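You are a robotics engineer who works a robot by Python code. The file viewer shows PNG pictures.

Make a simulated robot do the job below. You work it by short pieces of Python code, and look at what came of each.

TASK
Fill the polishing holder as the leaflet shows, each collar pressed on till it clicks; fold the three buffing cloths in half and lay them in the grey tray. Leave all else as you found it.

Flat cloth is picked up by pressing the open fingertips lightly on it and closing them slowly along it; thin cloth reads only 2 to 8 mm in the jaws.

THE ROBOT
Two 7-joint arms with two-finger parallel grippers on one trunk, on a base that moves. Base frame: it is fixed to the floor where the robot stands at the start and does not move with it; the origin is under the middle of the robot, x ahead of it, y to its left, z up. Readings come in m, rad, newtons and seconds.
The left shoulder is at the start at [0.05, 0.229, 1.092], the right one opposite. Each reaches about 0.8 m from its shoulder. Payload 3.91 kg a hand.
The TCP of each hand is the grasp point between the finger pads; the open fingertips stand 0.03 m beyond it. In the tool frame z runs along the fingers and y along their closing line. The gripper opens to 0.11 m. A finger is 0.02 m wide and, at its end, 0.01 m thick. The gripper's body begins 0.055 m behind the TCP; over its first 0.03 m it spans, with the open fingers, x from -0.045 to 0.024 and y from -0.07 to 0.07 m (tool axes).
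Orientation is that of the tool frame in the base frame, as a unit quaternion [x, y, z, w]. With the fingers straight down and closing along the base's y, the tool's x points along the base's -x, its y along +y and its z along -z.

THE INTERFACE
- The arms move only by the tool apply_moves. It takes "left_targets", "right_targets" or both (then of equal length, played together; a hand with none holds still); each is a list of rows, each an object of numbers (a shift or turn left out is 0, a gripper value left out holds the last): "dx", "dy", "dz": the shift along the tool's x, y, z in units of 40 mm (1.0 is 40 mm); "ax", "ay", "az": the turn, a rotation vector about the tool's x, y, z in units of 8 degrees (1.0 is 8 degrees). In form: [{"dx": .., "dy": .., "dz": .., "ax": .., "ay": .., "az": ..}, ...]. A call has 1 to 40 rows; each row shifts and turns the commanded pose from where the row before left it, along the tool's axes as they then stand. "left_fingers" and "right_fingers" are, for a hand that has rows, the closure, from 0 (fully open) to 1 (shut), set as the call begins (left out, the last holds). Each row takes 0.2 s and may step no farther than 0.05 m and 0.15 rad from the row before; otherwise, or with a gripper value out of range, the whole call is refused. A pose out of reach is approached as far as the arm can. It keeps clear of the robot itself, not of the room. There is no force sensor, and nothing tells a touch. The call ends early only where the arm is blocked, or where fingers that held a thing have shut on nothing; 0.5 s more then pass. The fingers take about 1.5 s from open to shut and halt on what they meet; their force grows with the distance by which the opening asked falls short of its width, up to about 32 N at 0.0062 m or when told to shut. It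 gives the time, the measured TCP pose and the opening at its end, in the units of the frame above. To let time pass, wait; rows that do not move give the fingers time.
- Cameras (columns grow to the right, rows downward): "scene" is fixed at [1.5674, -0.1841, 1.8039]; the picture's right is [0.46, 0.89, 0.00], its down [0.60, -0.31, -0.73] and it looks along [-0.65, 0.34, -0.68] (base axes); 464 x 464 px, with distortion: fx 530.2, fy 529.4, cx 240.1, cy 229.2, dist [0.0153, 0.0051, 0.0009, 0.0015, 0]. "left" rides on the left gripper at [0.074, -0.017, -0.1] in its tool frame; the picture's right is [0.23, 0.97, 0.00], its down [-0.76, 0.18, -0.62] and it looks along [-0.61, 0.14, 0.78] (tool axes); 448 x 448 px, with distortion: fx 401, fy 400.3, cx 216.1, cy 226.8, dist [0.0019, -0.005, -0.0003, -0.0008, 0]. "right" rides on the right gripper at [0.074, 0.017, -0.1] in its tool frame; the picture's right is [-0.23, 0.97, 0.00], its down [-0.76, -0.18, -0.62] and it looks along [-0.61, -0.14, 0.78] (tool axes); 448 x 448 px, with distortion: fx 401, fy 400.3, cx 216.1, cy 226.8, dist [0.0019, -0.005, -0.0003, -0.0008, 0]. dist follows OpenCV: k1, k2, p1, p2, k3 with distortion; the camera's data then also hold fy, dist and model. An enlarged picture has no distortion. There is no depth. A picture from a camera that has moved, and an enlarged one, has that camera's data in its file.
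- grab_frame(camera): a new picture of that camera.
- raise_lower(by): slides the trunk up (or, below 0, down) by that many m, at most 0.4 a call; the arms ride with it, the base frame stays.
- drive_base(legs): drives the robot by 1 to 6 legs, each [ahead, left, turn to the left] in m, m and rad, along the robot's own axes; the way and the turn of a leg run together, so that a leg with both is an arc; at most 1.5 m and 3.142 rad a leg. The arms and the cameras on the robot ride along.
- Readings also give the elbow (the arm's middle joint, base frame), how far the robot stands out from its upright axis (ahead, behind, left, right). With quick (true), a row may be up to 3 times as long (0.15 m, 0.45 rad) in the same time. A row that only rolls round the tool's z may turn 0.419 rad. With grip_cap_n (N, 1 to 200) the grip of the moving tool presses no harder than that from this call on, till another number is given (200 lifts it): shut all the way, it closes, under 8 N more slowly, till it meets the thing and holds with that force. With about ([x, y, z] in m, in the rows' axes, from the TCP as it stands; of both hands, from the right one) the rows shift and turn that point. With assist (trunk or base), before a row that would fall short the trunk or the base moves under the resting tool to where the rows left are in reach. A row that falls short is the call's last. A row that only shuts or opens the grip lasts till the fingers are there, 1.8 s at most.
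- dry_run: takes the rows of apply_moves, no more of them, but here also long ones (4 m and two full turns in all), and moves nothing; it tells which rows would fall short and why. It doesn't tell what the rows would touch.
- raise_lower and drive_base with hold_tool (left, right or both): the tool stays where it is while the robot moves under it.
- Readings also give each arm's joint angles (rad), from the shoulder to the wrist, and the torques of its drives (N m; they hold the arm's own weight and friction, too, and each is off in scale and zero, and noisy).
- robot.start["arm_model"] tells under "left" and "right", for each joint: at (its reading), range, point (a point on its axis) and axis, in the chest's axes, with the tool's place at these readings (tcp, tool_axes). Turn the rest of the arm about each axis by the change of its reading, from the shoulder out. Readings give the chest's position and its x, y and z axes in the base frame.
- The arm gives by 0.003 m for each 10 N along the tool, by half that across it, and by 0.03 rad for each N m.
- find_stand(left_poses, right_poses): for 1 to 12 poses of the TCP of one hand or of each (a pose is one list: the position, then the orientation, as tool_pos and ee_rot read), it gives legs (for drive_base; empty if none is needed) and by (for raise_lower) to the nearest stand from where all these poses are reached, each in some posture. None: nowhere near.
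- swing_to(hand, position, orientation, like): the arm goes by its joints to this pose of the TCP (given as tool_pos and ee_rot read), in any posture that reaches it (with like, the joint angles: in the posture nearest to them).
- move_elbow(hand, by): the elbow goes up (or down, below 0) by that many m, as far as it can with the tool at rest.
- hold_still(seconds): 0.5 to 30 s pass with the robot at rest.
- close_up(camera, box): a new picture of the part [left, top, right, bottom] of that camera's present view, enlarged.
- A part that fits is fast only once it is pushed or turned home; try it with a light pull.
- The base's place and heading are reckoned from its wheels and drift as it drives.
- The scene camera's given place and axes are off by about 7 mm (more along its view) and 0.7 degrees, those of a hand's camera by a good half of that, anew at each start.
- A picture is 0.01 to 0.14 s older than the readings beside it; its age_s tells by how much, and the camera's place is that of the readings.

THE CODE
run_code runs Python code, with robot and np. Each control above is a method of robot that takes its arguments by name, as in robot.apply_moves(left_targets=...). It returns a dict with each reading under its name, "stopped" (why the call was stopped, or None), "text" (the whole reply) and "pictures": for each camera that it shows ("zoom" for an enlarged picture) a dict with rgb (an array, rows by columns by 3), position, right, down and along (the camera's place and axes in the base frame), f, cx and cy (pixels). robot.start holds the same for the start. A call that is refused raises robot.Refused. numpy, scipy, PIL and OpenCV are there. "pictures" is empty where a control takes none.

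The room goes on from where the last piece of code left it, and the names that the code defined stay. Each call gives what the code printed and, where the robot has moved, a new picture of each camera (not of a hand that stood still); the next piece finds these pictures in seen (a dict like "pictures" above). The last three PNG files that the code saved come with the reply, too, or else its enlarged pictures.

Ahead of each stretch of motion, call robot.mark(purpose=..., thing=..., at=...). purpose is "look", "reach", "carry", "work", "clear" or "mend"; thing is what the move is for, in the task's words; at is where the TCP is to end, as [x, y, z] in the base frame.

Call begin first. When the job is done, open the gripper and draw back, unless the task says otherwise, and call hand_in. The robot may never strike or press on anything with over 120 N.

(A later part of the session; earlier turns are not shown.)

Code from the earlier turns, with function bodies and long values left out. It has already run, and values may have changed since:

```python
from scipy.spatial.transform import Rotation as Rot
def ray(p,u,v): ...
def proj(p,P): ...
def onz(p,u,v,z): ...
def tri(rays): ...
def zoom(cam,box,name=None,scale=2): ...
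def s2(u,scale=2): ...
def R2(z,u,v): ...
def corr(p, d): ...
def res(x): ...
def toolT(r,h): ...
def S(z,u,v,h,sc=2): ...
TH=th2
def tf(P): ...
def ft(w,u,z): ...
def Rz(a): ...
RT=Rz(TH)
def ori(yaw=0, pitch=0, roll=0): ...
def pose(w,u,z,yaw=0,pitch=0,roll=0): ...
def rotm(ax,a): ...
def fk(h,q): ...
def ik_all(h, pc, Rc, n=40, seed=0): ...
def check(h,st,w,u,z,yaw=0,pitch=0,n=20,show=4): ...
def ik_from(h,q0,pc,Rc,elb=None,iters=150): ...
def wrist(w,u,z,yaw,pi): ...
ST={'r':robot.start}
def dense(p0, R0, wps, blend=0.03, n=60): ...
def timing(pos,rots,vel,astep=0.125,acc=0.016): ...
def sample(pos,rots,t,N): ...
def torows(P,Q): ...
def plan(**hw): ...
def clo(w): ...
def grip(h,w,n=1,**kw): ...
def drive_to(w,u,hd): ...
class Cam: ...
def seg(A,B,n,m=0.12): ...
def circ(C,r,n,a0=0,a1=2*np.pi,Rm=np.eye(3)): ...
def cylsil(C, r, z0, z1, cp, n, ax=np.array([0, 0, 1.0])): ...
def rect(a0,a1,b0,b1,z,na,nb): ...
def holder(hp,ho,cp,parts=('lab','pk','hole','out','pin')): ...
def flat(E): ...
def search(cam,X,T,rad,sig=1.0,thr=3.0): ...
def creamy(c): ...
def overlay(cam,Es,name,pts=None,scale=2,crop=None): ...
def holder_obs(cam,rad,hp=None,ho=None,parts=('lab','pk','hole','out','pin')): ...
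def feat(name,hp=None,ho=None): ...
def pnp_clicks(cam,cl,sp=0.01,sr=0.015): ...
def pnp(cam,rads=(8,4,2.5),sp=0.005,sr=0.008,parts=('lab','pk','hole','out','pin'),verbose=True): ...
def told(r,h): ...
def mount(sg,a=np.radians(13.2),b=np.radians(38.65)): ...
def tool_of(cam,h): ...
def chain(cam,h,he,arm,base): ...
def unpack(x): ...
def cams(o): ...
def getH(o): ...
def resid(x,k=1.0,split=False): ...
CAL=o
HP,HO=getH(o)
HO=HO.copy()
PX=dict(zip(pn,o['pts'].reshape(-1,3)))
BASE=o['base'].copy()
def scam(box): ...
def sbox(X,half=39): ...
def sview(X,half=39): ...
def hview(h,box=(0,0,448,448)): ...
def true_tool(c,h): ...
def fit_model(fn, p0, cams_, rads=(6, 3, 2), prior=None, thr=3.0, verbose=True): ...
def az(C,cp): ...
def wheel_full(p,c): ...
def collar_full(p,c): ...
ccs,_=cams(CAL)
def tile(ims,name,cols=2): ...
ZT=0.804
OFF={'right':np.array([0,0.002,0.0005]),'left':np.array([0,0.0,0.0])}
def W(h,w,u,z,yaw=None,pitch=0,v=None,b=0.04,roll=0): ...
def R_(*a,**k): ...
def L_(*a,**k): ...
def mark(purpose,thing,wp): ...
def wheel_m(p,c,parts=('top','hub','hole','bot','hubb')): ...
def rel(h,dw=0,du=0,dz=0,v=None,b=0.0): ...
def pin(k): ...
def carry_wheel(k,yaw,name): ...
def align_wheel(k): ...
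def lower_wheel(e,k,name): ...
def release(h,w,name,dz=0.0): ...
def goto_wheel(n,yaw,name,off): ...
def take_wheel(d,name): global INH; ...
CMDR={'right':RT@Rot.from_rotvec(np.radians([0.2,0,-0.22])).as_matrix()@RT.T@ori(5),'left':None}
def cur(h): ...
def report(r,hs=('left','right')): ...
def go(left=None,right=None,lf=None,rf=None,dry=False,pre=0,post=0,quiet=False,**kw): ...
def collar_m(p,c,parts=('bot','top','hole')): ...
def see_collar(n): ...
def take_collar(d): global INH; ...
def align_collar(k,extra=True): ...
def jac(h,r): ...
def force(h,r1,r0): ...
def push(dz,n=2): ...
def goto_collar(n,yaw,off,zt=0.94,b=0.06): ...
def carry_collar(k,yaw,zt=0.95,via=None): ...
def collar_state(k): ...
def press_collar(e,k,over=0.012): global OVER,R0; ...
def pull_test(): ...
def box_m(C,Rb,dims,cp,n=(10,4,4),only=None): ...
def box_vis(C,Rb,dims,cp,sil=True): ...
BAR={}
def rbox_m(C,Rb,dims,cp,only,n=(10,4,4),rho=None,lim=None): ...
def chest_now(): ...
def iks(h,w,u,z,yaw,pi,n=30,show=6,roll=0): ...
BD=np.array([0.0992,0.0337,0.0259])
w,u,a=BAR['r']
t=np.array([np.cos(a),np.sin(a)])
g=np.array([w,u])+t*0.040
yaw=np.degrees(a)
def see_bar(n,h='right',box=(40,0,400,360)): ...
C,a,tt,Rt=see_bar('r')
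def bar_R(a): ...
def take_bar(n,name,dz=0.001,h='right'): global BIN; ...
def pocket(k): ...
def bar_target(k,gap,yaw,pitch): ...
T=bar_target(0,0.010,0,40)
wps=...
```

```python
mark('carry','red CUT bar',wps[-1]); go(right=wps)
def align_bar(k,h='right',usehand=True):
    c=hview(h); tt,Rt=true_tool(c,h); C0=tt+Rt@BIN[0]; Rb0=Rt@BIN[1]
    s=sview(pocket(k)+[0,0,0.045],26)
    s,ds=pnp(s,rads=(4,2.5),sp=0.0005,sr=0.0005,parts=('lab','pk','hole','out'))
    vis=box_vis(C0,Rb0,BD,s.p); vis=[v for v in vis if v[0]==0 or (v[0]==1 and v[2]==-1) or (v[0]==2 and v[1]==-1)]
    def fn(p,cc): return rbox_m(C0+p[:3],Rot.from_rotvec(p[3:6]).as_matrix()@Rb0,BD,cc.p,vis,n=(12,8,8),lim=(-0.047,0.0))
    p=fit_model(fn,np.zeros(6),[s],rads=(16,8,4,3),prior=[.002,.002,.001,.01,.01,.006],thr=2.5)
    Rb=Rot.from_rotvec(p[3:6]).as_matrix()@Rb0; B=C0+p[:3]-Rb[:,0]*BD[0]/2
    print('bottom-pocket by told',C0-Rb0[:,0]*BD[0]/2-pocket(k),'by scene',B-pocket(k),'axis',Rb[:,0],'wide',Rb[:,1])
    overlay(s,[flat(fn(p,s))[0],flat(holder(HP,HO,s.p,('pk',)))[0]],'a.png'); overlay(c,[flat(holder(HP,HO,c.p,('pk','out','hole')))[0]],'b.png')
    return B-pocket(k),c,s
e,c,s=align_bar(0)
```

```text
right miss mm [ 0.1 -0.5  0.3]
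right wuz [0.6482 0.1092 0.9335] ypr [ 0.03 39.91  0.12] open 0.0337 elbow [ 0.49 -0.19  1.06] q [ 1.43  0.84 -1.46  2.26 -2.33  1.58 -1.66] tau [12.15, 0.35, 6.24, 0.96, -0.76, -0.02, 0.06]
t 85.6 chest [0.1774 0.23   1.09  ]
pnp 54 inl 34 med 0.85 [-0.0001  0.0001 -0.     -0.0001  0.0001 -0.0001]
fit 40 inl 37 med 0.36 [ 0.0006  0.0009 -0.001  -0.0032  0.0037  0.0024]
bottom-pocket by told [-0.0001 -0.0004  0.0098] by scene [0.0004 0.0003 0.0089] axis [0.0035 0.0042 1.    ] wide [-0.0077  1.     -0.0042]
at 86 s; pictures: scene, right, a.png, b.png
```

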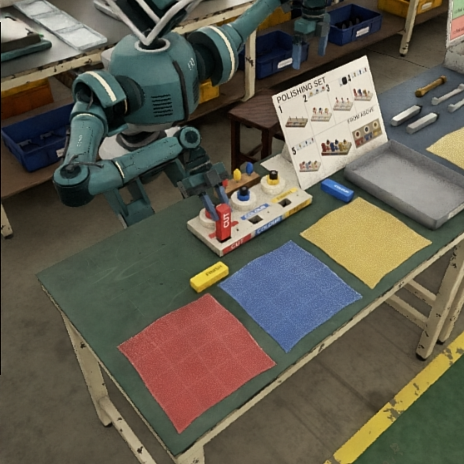

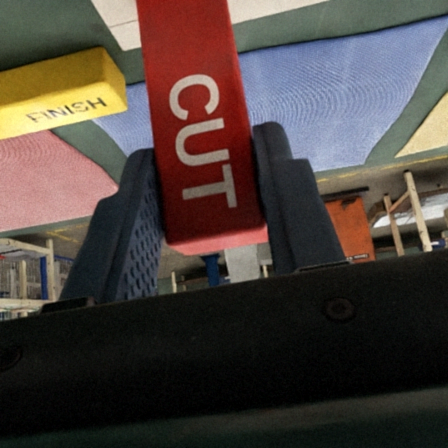

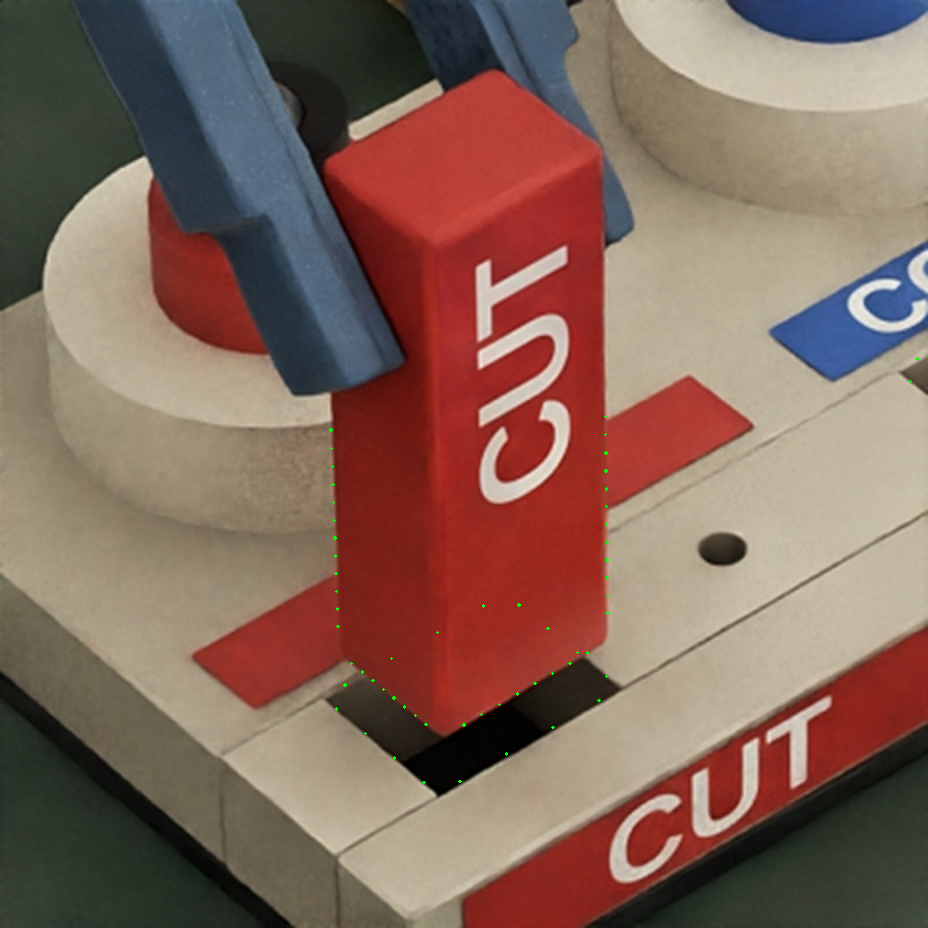

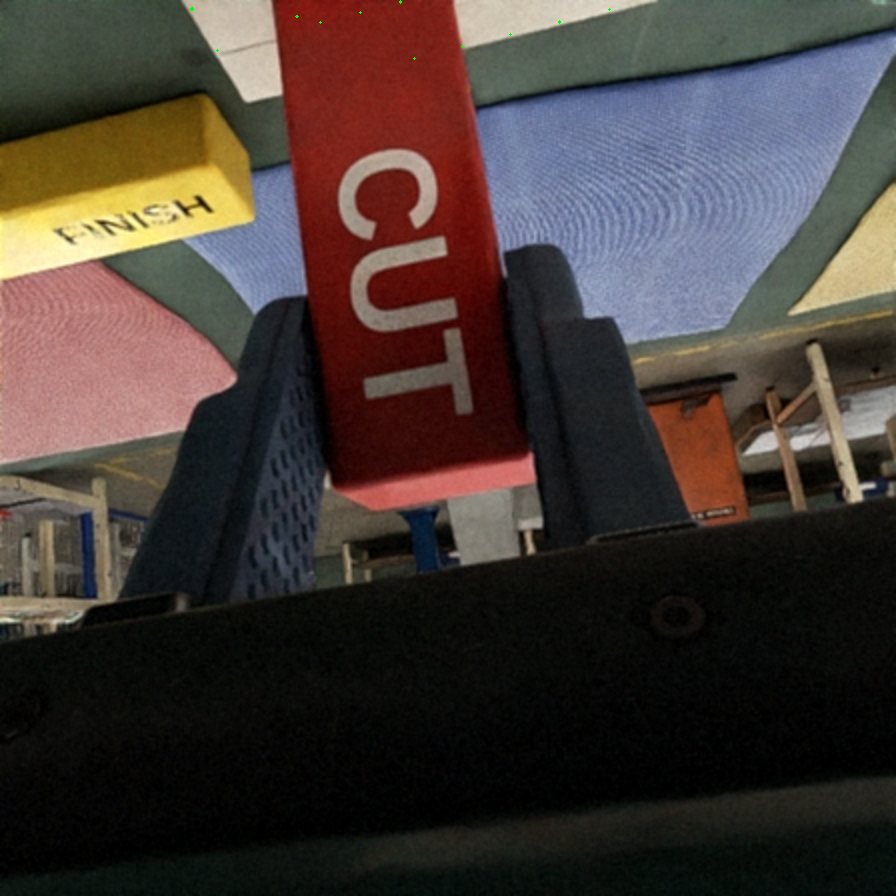

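```python
def lower_bar(e,k,name,h='right',depth=0.0245):
    global R0
    R0=ST['r']
    wps=[rel(h,-e[0],-e[1],-(e[2]-0.003),v=0.005),rel(h,-e[0],-e[1],-(e[2]+0.004),v=0.004),rel(h,-e[0],-e[1],-(e[2]+depth),v=0.008)]
    mark('carry',name,wps[-1]); r=go(**{h:wps}); print('F',force(h,r,R0))
    overlay(sview(pocket(k)+[0,0,0.03],30),[],'a.png',scale=1)
lower_bar(np.array([0.0003,0.0001,0.009]),0,'red CUT bar')
```

```text
right miss mm [0.2 0.5 0.4]
right wuz [0.6481 0.1096 0.9004] ypr [ 0.02 39.8   0.14] open 0.0337 elbow [ 0.49 -0.19  1.04] q [ 1.36  0.84 -1.51  2.25 -2.43  1.53 -1.63] tau [12.07, -0.26, 6.32, 1.25, -0.94, -0.03, 0.06]
t 87.2 chest [0.1774 0.23   1.09  ]
F [0.1403 0.2653 0.697 ]
at 87 s; pictures: scene, right, a.png
```

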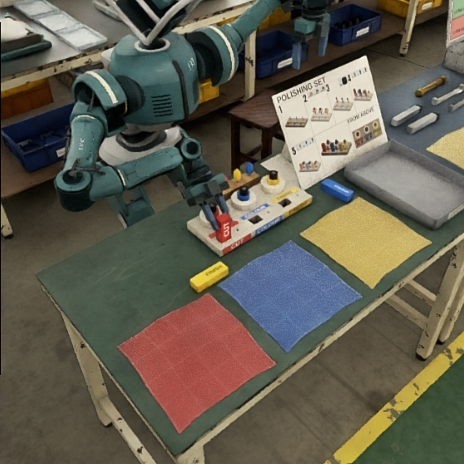

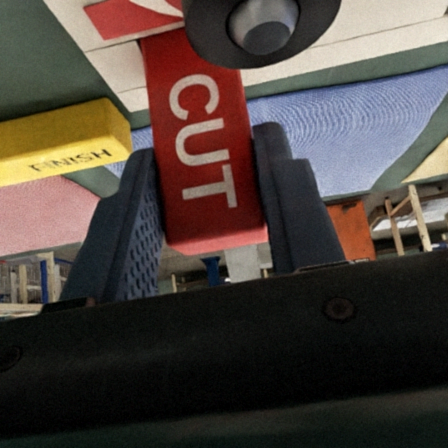

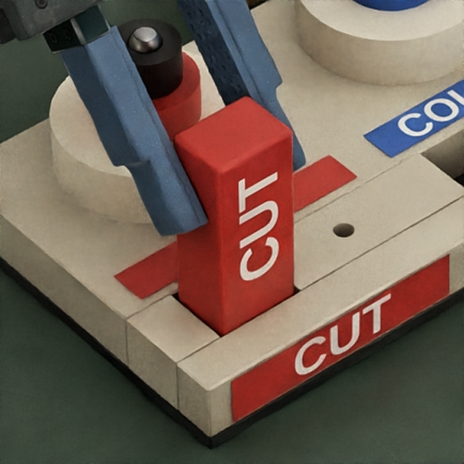

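```python
# measure the gripper body from the earlier scene picture
cf=ccs['zf5']; _,Tl=cams(CAL); pt,Rt=Tl['R1']
def tool_pt(cam,u,v,axis,val):
    o_,d_=cam.ray(u,v); o_=Rt.T@(o_-pt); d_=Rt.T@d_; return o_+d_*(val-o_[axis])/d_[axis]
for nm,u,v,ax,val in (('rail low corner -y',460,672,0,-0.024),('teal corner -y',463,615,0,-0.024),('teal top +y',686,440,0,-0.024),('block low',595,637,0,-0.045),('block low2',652,606,0,-0.045),('finger base',400,706,0,-0.01)): print(nm,tool_pt(cf,u,v,ax,val))
w,u,a=BAR['y']; g=np.array([w,u])+np.array([np.cos(a),np.sin(a)])*0.0405; yawY=np.degrees(a)-180-14
OFF['right']=np.array([0.0005,0.003,0.0])
wps=[rel('right',dz=0.07,b=0.02),R_(0.72,0.04,0.97,yawY*0.6,45,b=0.05),R_(g[0]+0.002,g[1],0.92,yawY,45,b=0.03),R_(g[0]+0.002,g[1],0.838,yawY,45,v=0.02)]
go(right=wps,dry=True)
iks('right',g[0],g[1],0.838,yawY,45,30); iks('right',0.648,0.343,0.90,-180,-45,30)
```

```text
rail low corner -y [-0.024  -0.0558 -0.0557]
teal corner -y [-0.024  -0.0539 -0.0769]
teal top +y [-0.024   0.0521 -0.0952]
block low [-0.045  -0.0139 -0.0587]
block low2 [-0.045   0.0136 -0.0576]
finger base [-0.01   -0.07   -0.0428]
22 every row is in reach
right (np.float64(0.7398798455184233), np.float64(0.0461736789237457), 0.838, np.float64(-103.44537358851042), 45) 3
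     [ 0.9  -0.36  0.25  0.94  1.91  1.98 -1.48] [0.48 0.13 0.92]
     [ 0.9  -0.36  0.25  0.94 -1.24 -1.98  1.66] [0.48 0.13 0.92]
     [ 1.49  0.22 -1.88  0.94 -1.84  1.95 -0.55] [ 0.56 -0.01  1.06]
right (0.648, 0.343, 0.9, -180, -45) 15
     [ 0.5  -0.37 -0.76  1.7   2.62  1.76  0.69] [0.38 0.15 0.85]
     [ 0.5  -0.37 -0.76  1.7  -0.52 -1.76 -2.45] [0.38 0.15 0.85]
     [ 1.05 -0.02 -1.26  1.7   0.23 -1.86 -1.78] [0.52 0.06 0.94]
     [ 1.11 -0.   -1.31  1.7  -2.83  1.85  1.43] [0.53 0.05 0.96]
     [ 1.35  0.03 -1.54  1.7   0.57 -1.74 -1.48] [0.55 0.04 1.02]
     [ 2.27 -0.37 -2.38  1.7  -1.76  0.87  2.24] [0.46 0.15 1.26]
at 87 s; pictures: scene
```

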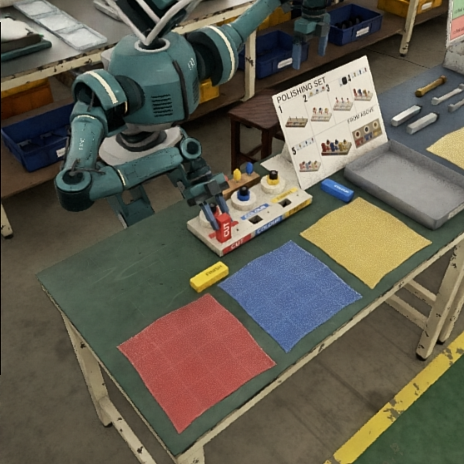

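```python
def boxpts(lo,hi,st=0.008):
    ax=[np.linspace(l,h,max(2,int(np.ceil((h-l)/st))+1)) for l,h in zip(lo,hi)]; G=np.array(np.meshgrid(*ax)).reshape(3,-1).T
    return G[np.any((np.abs(G-lo)<1e-9)|(np.abs(G-hi)<1e-9),axis=1)]
def gripper_pts(h,op):
    sg=1 if h=='right' else -1; o_=op/2; Pp={}
    f=np.vstack([boxpts(np.array([-.01,o_,0.01]),np.array([.01,o_+.01,.03])),boxpts(np.array([-.01,o_,-.04]),np.array([.01,o_+.014,.01])),boxpts(np.array([-.011,o_,-.066]),np.array([.011,o_+.016,-.04]))])
    Pp['finger']=np.vstack([f,f*[1,-1,1]])
    Pp['body']=np.vstack([boxpts(np.array([-.024,-.056,-.102]),np.array([.024,.056,-.055])),boxpts(np.array([-.045,-.016,-.095]),np.array([-.024,.016,-.057]))])
    Pp['wrist']=np.vstack([circ((0,0,z),0.038 if z>-0.16 else 0.048,20)[0] for z in np.arange(-0.235,-0.10,0.015)])
    Pp['cam']=np.vstack([boxpts(np.array([.066,-.02,-.135]),np.array([.108,.02,-.092])),boxpts(np.array([.03,-.01,-.135]),np.array([.07,.01,-.115]))])@Rz(sg*np.radians(13.2)).T
    return Pp
def sd_box(X,C,hf,Rb=np.eye(3)):
    q=np.abs((X-C)@Rb)-hf; return np.linalg.norm(np.maximum(q,0),axis=1)+np.minimum(q.max(1),0)
def sd_cyl(X,c,r,z0,z1):
    q=np.c_[np.linalg.norm(X[:,:2]-np.array(c)[:2],axis=1)-r,np.abs(X[:,2]-(z0+z1)/2)-(z1-z0)/2]; return np.linalg.norm(np.maximum(q,0),axis=1)+np.minimum(q.max(1),0)
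OB={'table':lambda X:sd_box(X,np.array([0.74,0.27,0.775]),np.array([0.313,0.6,0.029])),
    'holder':lambda X:sd_box(X,np.array([HO[0]+0.033,HO[1],0.8185]),np.array([0.0745,0.1745,0.0146])),
    'block':lambda X:sd_box(X,np.array([0.498,0.302,0.818]),np.array([0.022,0.074,0.014])),
    'leaflet':lambda X:sd_box(X,np.array([0.555,0.662,0.932]),np.array([0.004,0.21,0.15]),Rot.from_rotvec([0,-np.arctan2(0.15,0.256),0]).as_matrix()),
    'tray':lambda X:sd_box(X,np.array([0.833,0.71,0.823]),np.array([0.17,0.12,0.02]))}
for k in range(3):
    OB['wheel%d'%k]=lambda X,k=k:np.minimum(np.minimum(sd_cyl(X,pin(k),0.036,0.833,0.855),sd_cyl(X,pin(k),0.019,0.833,0.871)),sd_cyl(X,pin(k),0.013,0.833,0.8905))
for n,kk in (('r','bh1'),('y','bh2'),('b','bh3')): OB['pt'+n]=lambda X,kk=kk:sd_cyl(X,PX[kk],0.0105,0.83,0.878)
def stand_bar(k): return lambda X:sd_box(X,pocket(k)+[0,0,0.0246],np.array([0.014,0.018,0.0496]))
def lying_bar(n): return lambda X:sd_box(X,np.r_[BAR[n][:2],0.817],BD/2,Rz(BAR[n][2]))
OB['barr']=stand_bar(0); OB['bary']=lying_bar('y'); OB['barb']=lying_bar('b')
def path_of(h,wps,N=60):
    p,Rm=cur(h); pos,rots,vel=dense(p,Rm,wps); P_,Q=sample(pos,rots,timing(pos,rots,vel),N)
    return [(RT.T@a+OFF[h],RT.T@b) for a,b in zip(P_,Q.as_matrix())]
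def clear(h,wps,op,held=None,lim=0.03,other=None,poses=None):
    G=gripper_pts(h,op)
    if held is not None: G['held']=held
    res={}
    for i,(p,Rm) in enumerate(poses or path_of(h,wps)):
        for gk,Xg in G.items():
            X=Xg@Rm.T+p
            for ok_,f in list(OB.items())+([('other',other)] if other else []):
                d=f(X).min()
                if d<lim and d<res.get((gk,ok_),(9,))[0]: res[(gk,ok_)]=(d,i)
    print('; '.join('%s-%s %.0f@%d'%(a,b,d*1000,i) for (a,b),(d,i) in sorted(res.items(),key=lambda x:x[1][0])))
yawY=np.degrees(BAR['y'][2])-180-10
wps=[rel('right',dz=0.07,b=0.02),R_(0.72,0.05,0.97,yawY*0.7,45,b=0.05),R_(g[0]+0.002,g[1],0.92,yawY,45,b=0.03),R_(g[0]+0.002,g[1],0.838,yawY,45,v=0.02)]
clear('right',wps,0.056); go(right=wps,dry=True)
```

```text
finger-table 6@60; finger-bary 8@59; finger-barr 10@0; finger-holder 11@60; body-barr 14@58; cam-table 21@60; body-holder 27@60
22 every row is in reach
at 87 s; pictures: scene
```

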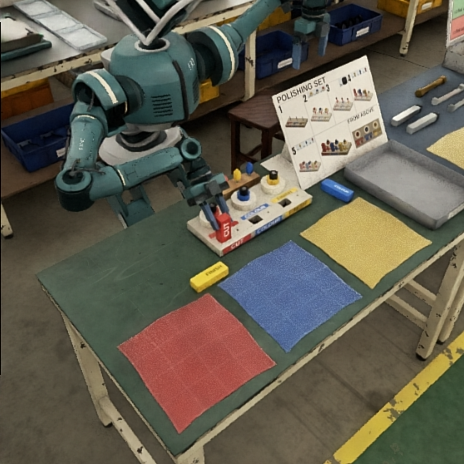

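```python
mark('clear','red CUT bar',rel('right',dz=-0.001)); go(right=[rel('right',dz=-0.001)],rf=0.056,quiet=True)
wps[0]=rel('right',dz=0.07,b=0.02)
mark('reach','yellow FINISH bar',wps[-1]); go(right=wps,rf=0.056)
C,a,tt,Rt=see_bar('y')
```

```text
right miss mm [ 0.7 -0.1 -0.4]
right wuz [0.7421 0.043  0.8376] ypr [-99.21  44.99  -0.5 ] open 0.0556 elbow [ 0.56 -0.01  1.09] q [ 1.61  0.19 -2.15  0.98 -1.62  1.8  -0.57] tau [17.74, -0.62, 3.45, -1.51, -0.34, 0.58, 0.06]
t 92.8 chest [0.1772 0.2299 1.093 ]
fit 36 inl 34 med 0.17 [0.7402 0.0036 1.5771 0.8154]
bar in tool [-0.0135  0.0047  0.0454] bar-tool [-0.0022 -0.0418 -0.0228] yaw 90.36199248719792 true-told [0.0004 0.0044 0.0021]
at 93 s; pictures: scene, right, a.png
```

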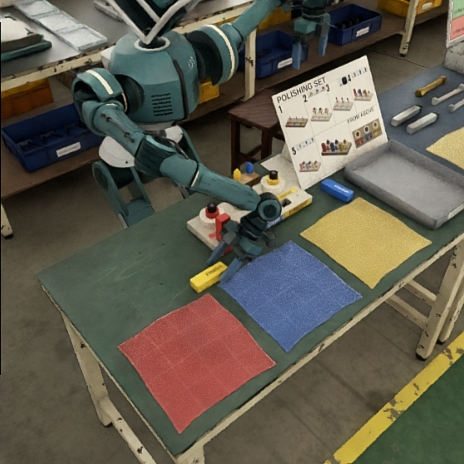

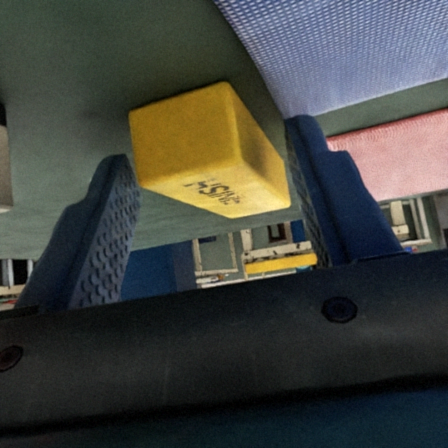

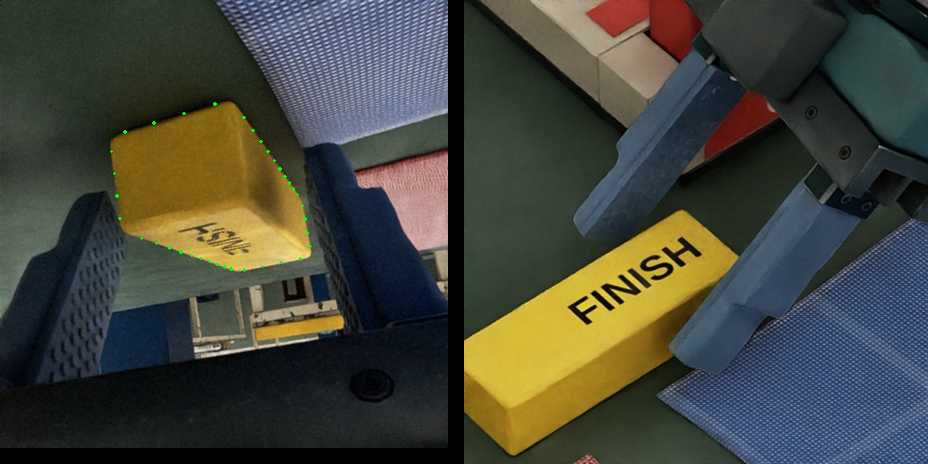

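```python
a2=np.radians(180-99.3); t2=np.array([np.cos(a2),np.sin(a2)])
BAR['y']=np.r_[tt[:2]-t2*0.0415+[-0.0002,-0.0015],a2]
take_bar('y','yellow FINISH bar',dz=-0.003); print(BIN)
def held_bar(): return boxpts(-BD/2,BD/2)@BIN[1].T+BIN[0]
OB.pop('bary')
T=bar_target(2,0.012,-180,-45); print(T)
OFF['right']=np.array([0.0,0.0015,0.0005])
wps=[rel('right',dw=0.005,dz=0.10,b=0.04),R_(0.73,0.17,1.03,-140,0,b=0.1),R_(0.66,0.32,1.0,-180,-45,b=0.04),R_(T[0],T[1],T[2]+0.02,-180,-45,b=0.015),R_(*T,-180,-45,v=0.012)]
clear('right',wps,0.034,held_bar()); go(right=wps,dry=True)
```

```text
right miss mm [0.1 0.4 0.8]
right wuz [0.7422 0.0434 0.8354] ypr [-99.45  45.11  -0.14] open 0.0337 elbow [ 0.56 -0.01  1.09] q [ 1.6   0.18 -2.15  0.98 -1.63  1.79 -0.56] tau [16.61, -0.73, 3.06, -1.56, -0.18, 0.3, 0.09]
t 94.0 chest [0.177 0.23  1.093]
fit 36 inl 23 med 0.6 [0.7349 0.0039 1.393  0.8153]
bar in tool [-0.0154 -0.0007  0.0447] bar-tool [-0.0076 -0.0417 -0.0208] yaw 79.81124182792435 true-told [0.0008 0.0012 0.0023]
(array([-0.0154, -0.0007,  0.0447]), array([[ 0.7088,  0.0131, -0.7053],
       [ 0.016 , -0.9999, -0.0025],
       [-0.7052, -0.0095, -0.7089]]))
bar axes [ 0.0025 -0.016   0.9999  0.0025  0.9999  0.016  -1.      0.0025  0.0026]
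[0.6447 0.3421 0.9372]
held-table -2@0; finger-table 4@0; held-holder 12@60; body-barr 14@0; held-barr 16@23; cam-table 19@0; finger-holder 20@0; body-holder 25@0; held-wheel2 27@58
24 every row is in reach
at 94 s; pictures: scene, right, a.png
```

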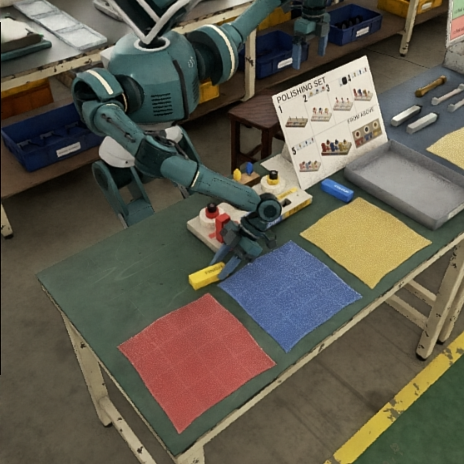

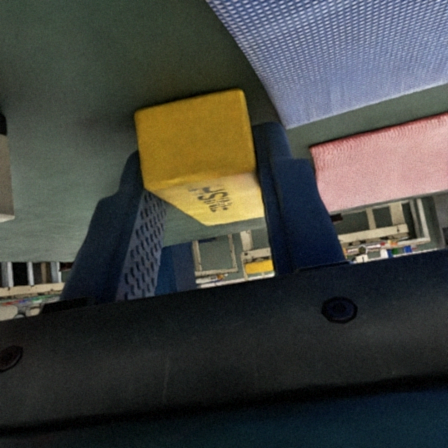

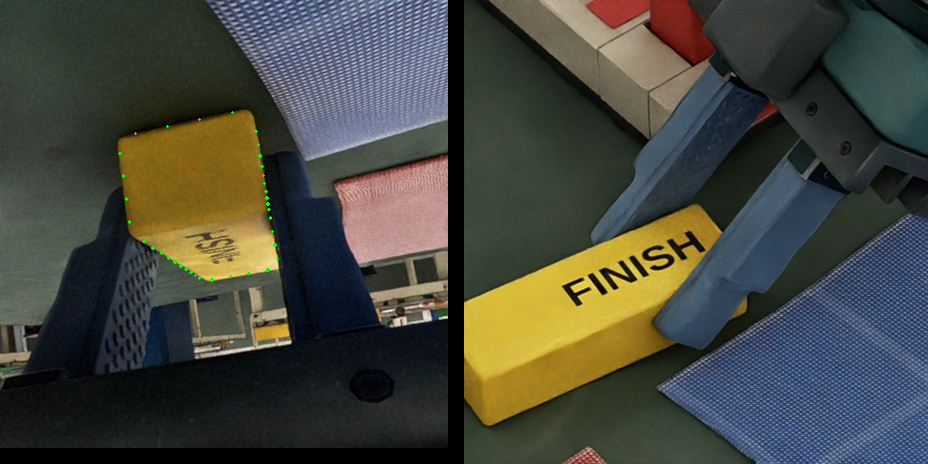

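```python
BIN=(np.array([-0.0154,0.0,0.0447]),np.array([[0.7088,0,-0.7054],[0,-1,0],[-0.7054,0,-0.7088]]))
T=bar_target(2,0.011,-180,-45); print(T)
wps=[rel('right',dw=0.008,dz=0.125,b=0.04),R_(0.735,0.19,1.035,-140,0,b=0.1),R_(0.66,0.325,1.0,-180,-45,b=0.04),R_(T[0],T[1],T[2]+0.02,-180,-45,b=0.015),R_(*T,-180,-45,v=0.012)]
clear('right',wps,0.034,held_bar()); go(right=wps,dry=True)
mark('carry','yellow FINISH bar',wps[-1]); go(right=wps)
e,c,s=align_bar(2)
```

```text
bar axes [ 0.0024  0.      1.     -0.      1.      0.     -1.     -0.      0.0024]
[0.6447 0.3428 0.9362]
held-table -2@0; finger-table 4@0; held-holder 11@60; body-barr 14@0; cam-table 19@0; finger-holder 20@0; body-holder 25@0; held-wheel2 27@58; held-barr 28@26
25 every row is in reach
right miss mm [-0.2  0.2 -0.5]
right wuz [0.6445 0.3415 0.9352] ypr [179.82 -45.1   -0.25] open 0.0337 elbow [0.53 0.08 1.21] q [ 2.   -0.08 -2.03  1.74 -1.99  1.3   2.04] tau [14.19, 1.96, 5.22, -2.47, -0.65, 0.48, 0.06]
t 99.4 chest [0.1774 0.2299 1.0912]
pnp 62 inl 38 med 0.62 [ 0.      0.     -0.0001  0.0001 -0.0002  0.    ]
fit 40 inl 38 med 0.26 [-0.0029  0.      0.     -0.0035  0.008   0.0015]
bottom-pocket by told [-0.0008  0.0013  0.0102] by scene [-0.0042  0.0012  0.0102] axis [ 0.0062 -0.0004  1.    ] wide [-0.0066  1.      0.0005]
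at 99 s; pictures: scene, right, a.png, b.png
```

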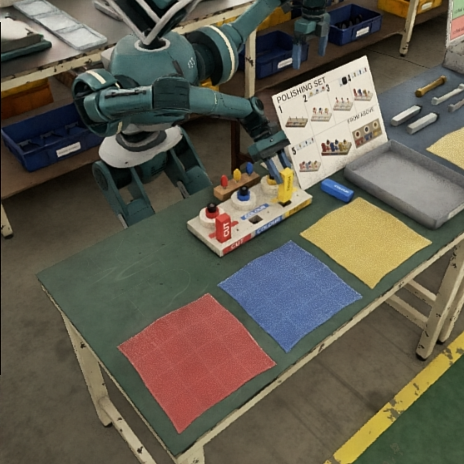

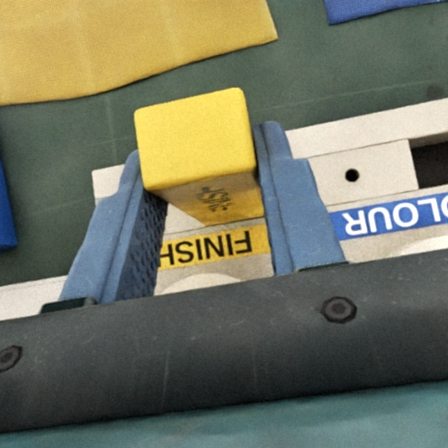

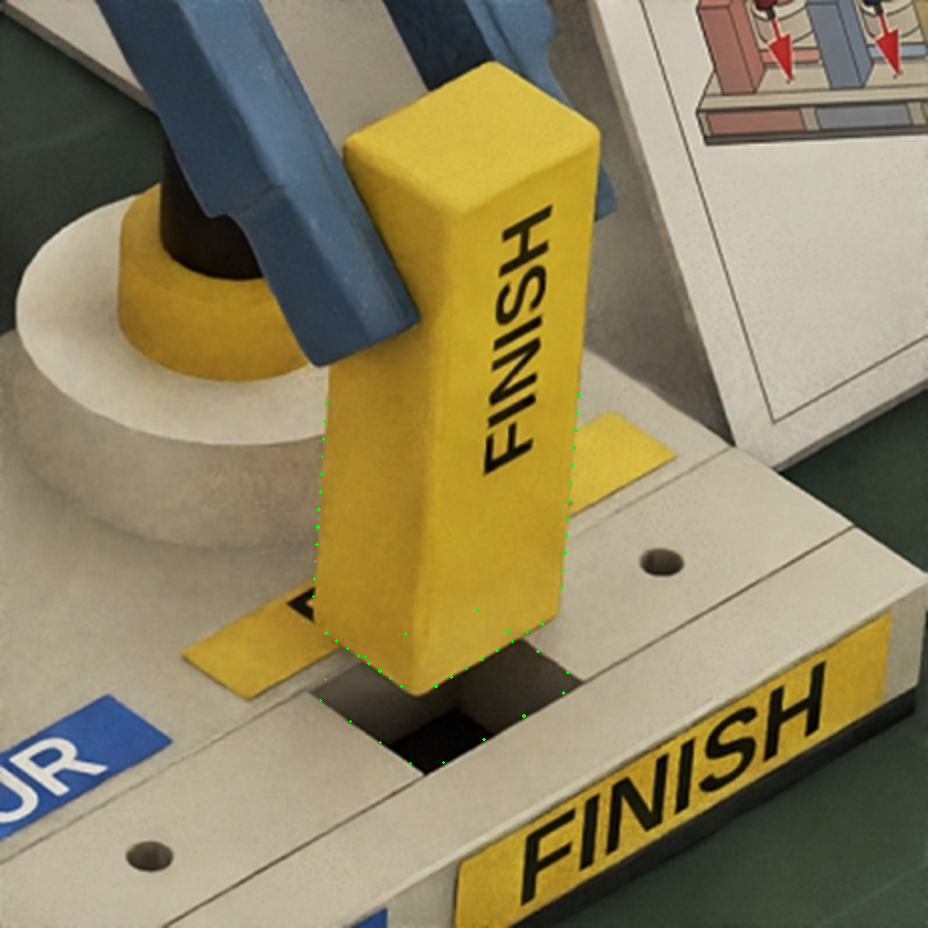

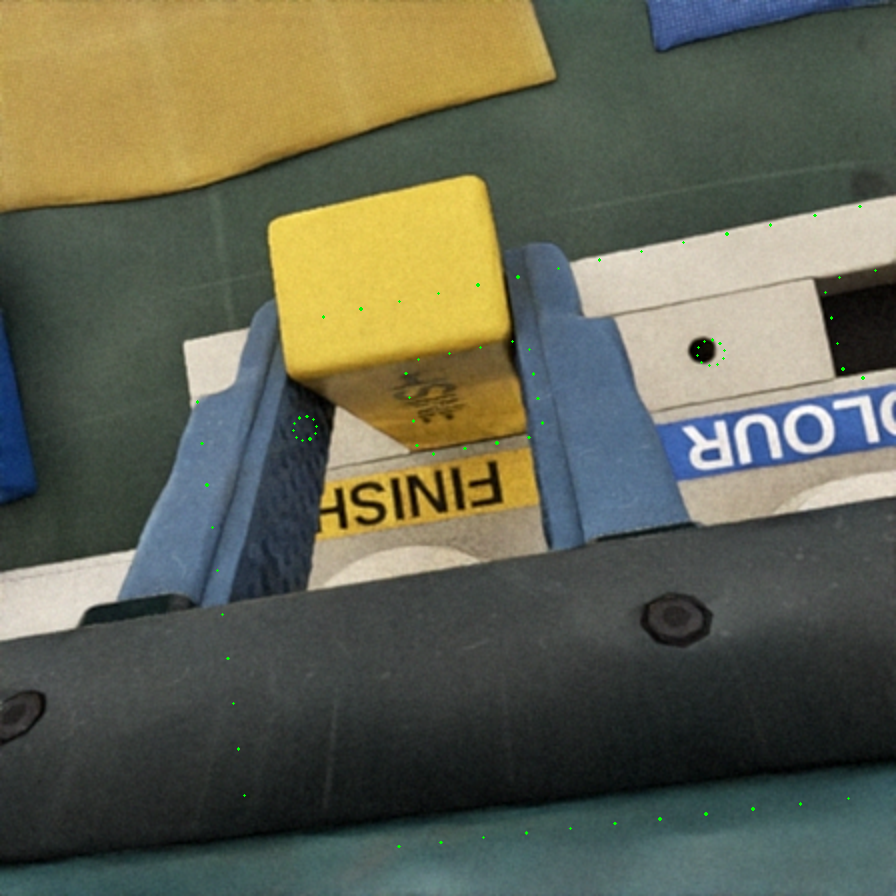

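```python
c,d=pnp(hview('right'),rads=(10,5,2.5),parts=('lab','pk','hole','out')); tt,Rt=true_tool(c,'right'); print('true-told',tt-told(ST['r'],'right')[0])
cz=hview('right',(110,70,290,250)).at(c.p,c.R)
C0=tt+Rt@BIN[0]; Rb0=Rt@BIN[1]; print(C0-Rb0[:,0]*BD[0]/2-pocket(2))
vs=box_vis(C0,Rb0,BD,s.p); vh=box_vis(C0,Rb0,BD,cz.p); print(vs,vh)
def fn(p,cc):
    C=C0+p[:3]; Rb=Rot.from_rotvec(p[3:6]).as_matrix()@Rb0
    if cc is s: return rbox_m(C,Rb,BD,cc.p,vs,n=(12,8,8),lim=(-0.047,0.005))
    return rbox_m(C,Rb,BD,cc.p,[v for v in vh if v[0]!=0 or v[1]==1],n=(8,8,8))
p=fit_model(fn,np.zeros(6),[s,cz],rads=(20,10,5,3),prior=[.004,.004,.004,.015,.015,.015],thr=2.5)
Rb=Rot.from_rotvec(p[3:6]).as_matrix()@Rb0; e=C0+p[:3]-Rb[:,0]*BD[0]/2-pocket(2); print('bottom-pocket',e,'axis',Rb[:,0],'wide',Rb[:,1])
tile([overlay(s,[flat(fn(p,s))[0]],None,scale=1),overlay(cz,[flat(fn(p,cz))[0],flat(holder(HP,HO,c.p,('pk','lab')))[0]],None,scale=1)],'a.png')
```

```text
pnp 45 inl 45 med 0.19 [-0.0008 -0.0018  0.0002 -0.0014  0.0024  0.001 ]
true-told [-0.002   0.0002  0.0003]
[-0.0022 -0.0007  0.0103]
[(0, -1, 1), (0, 1, -1), (1, -1, -1), (1, 1, 1), (2, -1, -1), (2, 1, 1)] [(0, -1, -1), (0, 1, 1), (1, -1, 1), (1, 1, -1), (2, -1, -1), (2, 1, 1)]
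fit 96 inl 75 med 0.36 [-0.0004  0.0004  0.001   0.0014  0.0084 -0.0054]
bottom-pocket [-0.003  -0.0003  0.0113] axis [ 0.0089 -0.004   0.9999] wide [-0.0007  1.      0.004 ]
at 99 s; pictures: a.png
```

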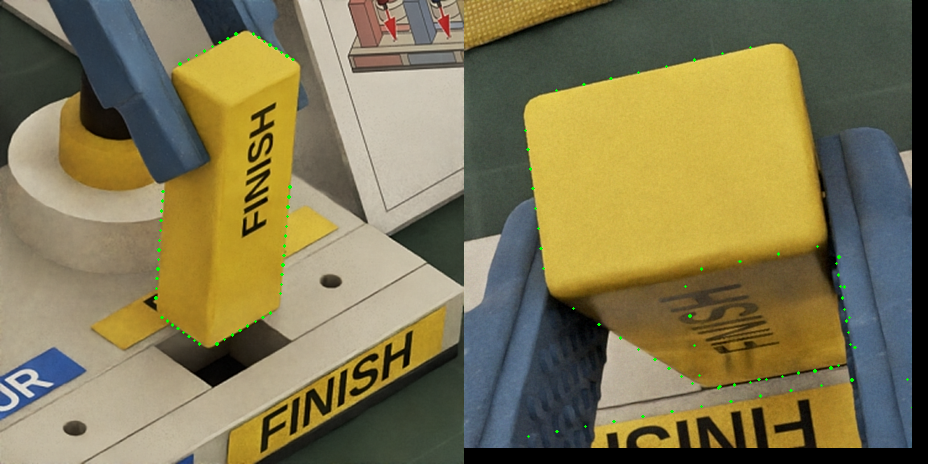

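```python
clear('right',[rel('right',-e[0],-e[1],-(e[2]+0.025))],0.05)
lower_bar(e,2,'yellow FINISH bar',depth=0.0248)
```

```text
body-wheel2 18@60; finger-wheel2 28@60
right miss mm [-0.8 -0.7  0.9]
right wuz [0.6466 0.3411 0.9   ] ypr [179.82 -45.1   -0.25] open 0.0337 elbow [0.53 0.08 1.19] q [ 1.93 -0.11 -2.08  1.72 -2.06  1.28  2.09] tau [14.12, 1.78, 5.06, -2.45, -0.6, 0.64, 0.0]
t 101.3 chest [0.1774 0.2298 1.0912]
F [-0.3159 -0.7826  0.355 ]
at 101 s; pictures: scene, right, a.png
```

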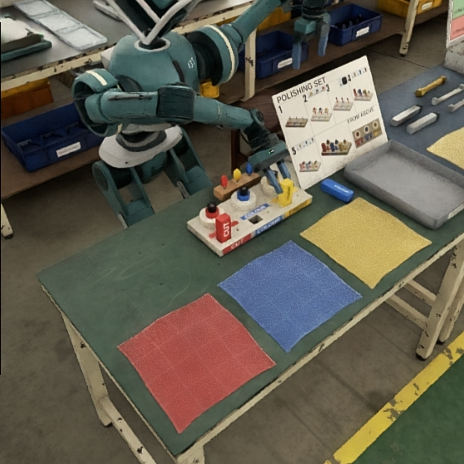

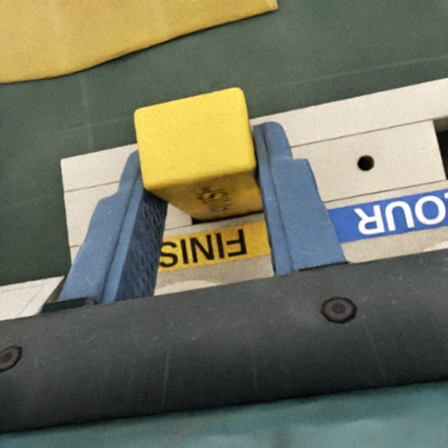

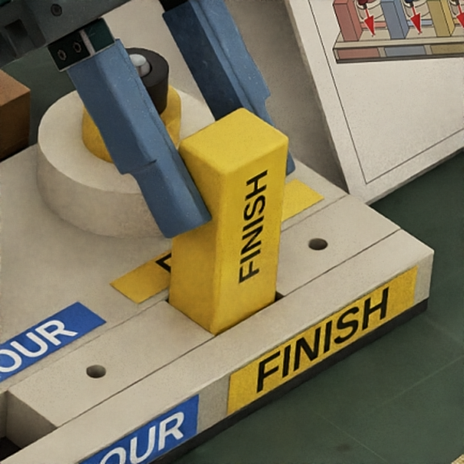

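```python
c6=ccs['zs6']
def onx(cam,u,v,x):
    o_,d_=cam.ray(u,v); o_=RT@o_; d_=RT@d_; return o_+d_*(x-o_[0])/d_[0]
for nm,u,v,xx in (('L hip top',342,398,0),('R hip top',40,475,0),('L hip top x-.05',342,398,-.05),('R hip top x-.05',40,475,-.05),('pelvis front',215,505,0.1),('L knee',400,560,0.15),('R knee',85,640,0.15)): print(nm,onx(c6,u,v,xx))
print('bench leg',c6.onz(25,738,0.0))
w,u,a=BAR['b']; gB=np.array([w,u])+np.array([np.cos(a),np.sin(a)])*0.0405; yawB=np.degrees(a)-180
for pit in (45,40):
    r=robot.find_stand(right_poses=[pose(gB[0],gB[1],0.836,yawB,pit),pose(0.72,0.36,1.03,-180,0)]); print(r['text'])
    x_,y_,a_=ST['r']['robot x, y, heading']
    for l in r['legs']:
        dd=Rz(a_)@np.array([l[0],l[1],0]); x_+=dd[0]; y_+=dd[1]; a_+=l[2]
    print(tf(np.array([x_,y_,0])),np.degrees(a_-TH))
zoom('scene',[60,60,220,260],'a.png')
```

```text
L hip top [0.     0.1468 0.8633]
R hip top [ 0.     -0.1702  0.864 ]
L hip top x-.05 [-0.05    0.1574  0.833 ]
R hip top x-.05 [-0.05   -0.1697  0.8336]
pelvis front [ 0.1    -0.022   0.8407]
L knee [0.15   0.1437 0.7457]
R knee [ 0.15   -0.1824  0.7612]
bench leg [-0.7214 -0.1604  0.    ]
legs: [[0.075, 0.15, 0.0], [0.0, 0.0, 1.047]]
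by: -0.2
[0.2361 0.3837 0.    ] 65.0540953968712
legs: [[0.075, 0.3, 0.0], [0.0, 0.0, 0.524]]
by: -0.1
[0.2229 0.5331 0.    ] 35.08840271152915
at 101 s; pictures: scene, a.png
```

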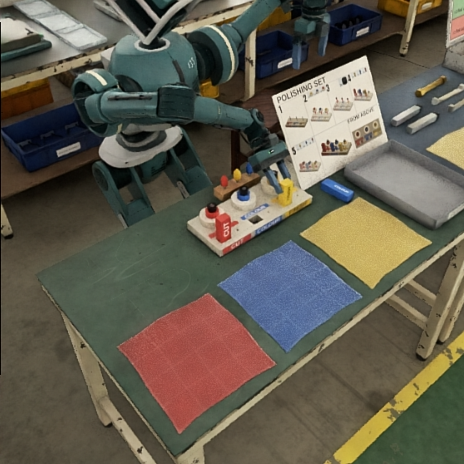

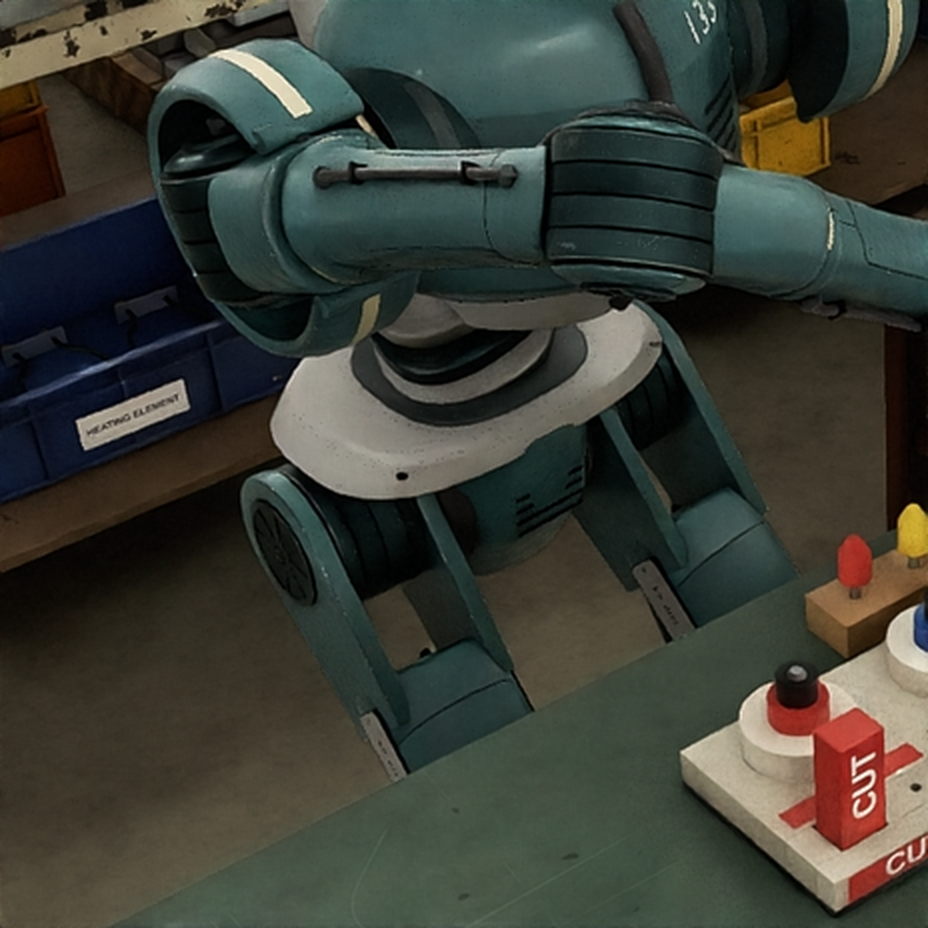

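```python
OB['bary']=stand_bar(2)
mark('clear','yellow FINISH bar',rel('right',dz=-0.001)); go(right=[rel('right',dz=-0.001)],rf=0.056,quiet=True)
OFF['right']=np.array([-0.002,0.0002,0.0003])
wps=[rel('right',dz=0.05,b=0.025),R_(0.69,0.37,0.99,-178,-28)]
clear('right',wps,0.056); go(right=wps,dry=True)
mark('clear','yellow FINISH bar',wps[-1]); go(right=wps,rf=0.06)
leg=drive_to(0.20,0.40,45); print(leg)
robot.mark(purpose='reach',thing='blue COLOUR bar',at=list(ft(gB[0],gB[1],0.836)))
r=robot.drive_base(legs=[leg],hold_tool='right'); report(r); x_,y_,a_=r['robot x, y, heading']; print(tf(np.array([x_,y_,0])),np.degrees(a_-TH))
CMDR['right']=None; CMDR['left']=None
```

```text
finger-bary 9@0; body-wheel2 18@0; finger-wheel2 26@0
6 every row is in reach
right miss mm [-0.3 -0.4 -0.2]
right wuz [0.6917 0.3694 0.9895] ypr [-178.    -27.78   -0.14] open 0.0596 elbow [0.53 0.08 1.2 ] q [ 1.96 -0.08 -1.85  1.3  -1.6   1.31  1.46] tau [15.85, 2.4, 4.91, -1.71, -0.52, 0.0, 0.1]
t 103.7 chest [0.1774 0.2297 1.0923]
[0.09784655829242875, 0.1484202718712005, 0.6969900068155583]
left wuz [0.1966 0.8743 1.1498] ypr [44.48  0.11  0.2 ] open 0.11 elbow [-0.08  0.81  1.24] q [-0.16  2.05  0.7   1.88  2.21 -1.86  0.62] tau [5.94, 8.16, 4.66, -3.29, 0.06, 0.03, 0.07]
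right wuz [0.693  0.3582 0.9899] ypr [-179.08  -28.13   -0.25] open 0.0596 elbow [0.63 0.06 1.1 ] q [ 2.43  1.56 -2.13  2.5  -1.82  1.79  1.61] tau [4.81, -7.08, 4.73, -1.14, -0.42, 0.15, 0.13]
t 109.9 chest [0.2033 0.3968 1.0921]
[0.2027 0.3939 0.    ] 44.37031899264849
at 110 s; pictures: scene, right, left
```

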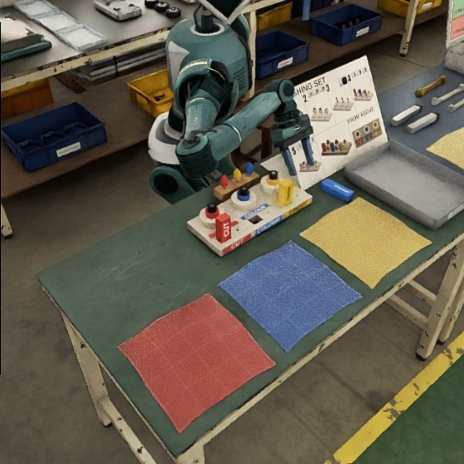

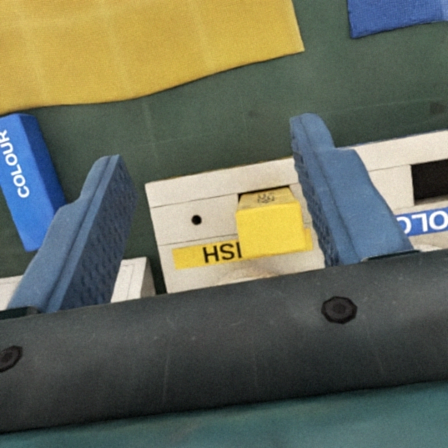

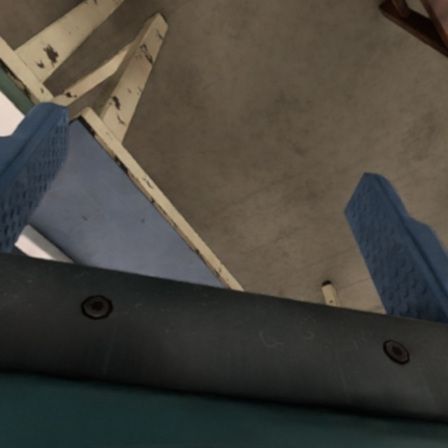

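```python
c0=hview('right')
def pnp_coarse(c0,rng=0.016,parts=('lab','hole','out','pk')):
    best=None
    for dw in np.arange(-rng,rng+1e-6,0.002):
        for du in np.arange(-rng,rng+1e-6,0.002):
            cc=c0.moved(np.array([dw,du,0,0,0,0])); q,n,ok=holder_obs(cc,3,parts=parts)
            if best is None or ok.sum()>best[0]: best=(ok.sum(),dw,du)
    print(best); return c0.moved(np.array([best[1],best[2],0,0,0,0]))
c,d=pnp(pnp_coarse(c0),rads=(6,4,2.5),parts=('lab','pk','hole','out'),sr=0.012); tt,Rt=true_tool(c,'right'); pt_,Rt_=told(ST['r'],'right')
print('true-told',tt-pt_,Rot.from_matrix(Rt@Rt_.T).as_rotvec()); overlay(c,[flat(holder(HP,HO,c.p,('lab','out','hole','pk')))[0]],'a.png',scale=1)
BASE0=BASE.copy(); dyaw=Rot.from_matrix(Rt@Rt_.T).as_rotvec()[2]
OFF['right']=tt-pt_
wps=[R_(gB[0]+0.005,gB[1]-0.01,0.95,yawB,45,b=0.05),R_(gB[0],gB[1],0.839,yawB,45,v=0.022)]
clear('right',wps,0.058); go(right=wps,dry=True)
```

```text
(np.int64(61), np.float64(-0.002), np.float64(-0.002))
pnp 63 inl 62 med 0.21 [-0.0002  0.0004  0.0007 -0.001  -0.0004  0.001 ]
true-told [-0.0027  0.0005  0.0009] [-0.0009 -0.001   0.0053]
finger-table 7@60; finger-barb 10@55; body-tray 19@60; cam-table 22@60; finger-tray 23@60
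17 every row is in reach
at 110 s; pictures: scene, a.png
```

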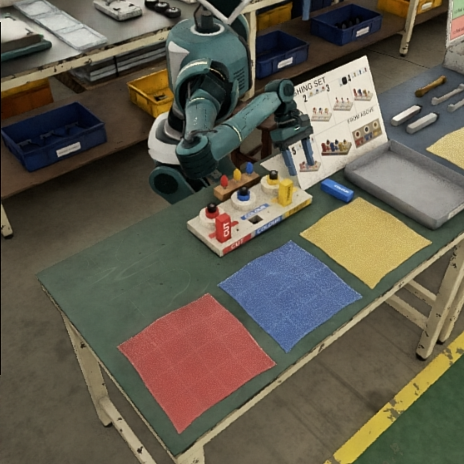

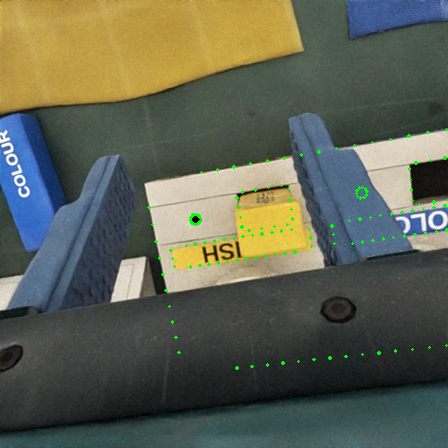

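```python
wps=[R_(gB[0]+0.005,gB[1]-0.01,0.95,yawB,45,b=0.04),R_(gB[0],gB[1],0.885,yawB,45,v=0.03)]
mark('reach','blue COLOUR bar',R_(gB[0],gB[1],0.837)); go(right=wps,rf=0.058)
c=hview('right'); tt,Rt=true_tool(c,'right'); print(tt)
C,a,tt,Rt=see_bar('b',box=(0,0,448,448))
```

```text
right miss mm [-0.5  0.  -0.6]
right wuz [0.7539 0.5212 0.8835] ypr [-173.99   45.12    0.43] open 0.0596 elbow [0.71 0.31 1.1 ] q [ 1.66  0.69 -2.07  0.94 -0.67  1.8   0.82] tau [16.8, -0.51, 4.8, -1.09, 0.39, 0.45, 0.17]
t 113.3 chest [0.2033 0.3968 1.092 ]
[0.7531 0.5236 0.884 ]
fit 26 inl 24 med 0.4 [0.7146 0.5206 0.1141 0.8166]
bar in tool [ 0.0205 -0.0017  0.075 ] bar-tool [-0.0385 -0.003  -0.0675] yaw 6.540312264141713 true-told [-0.004  -0.001   0.0009]
at 113 s; pictures: scene, right, a.png
```

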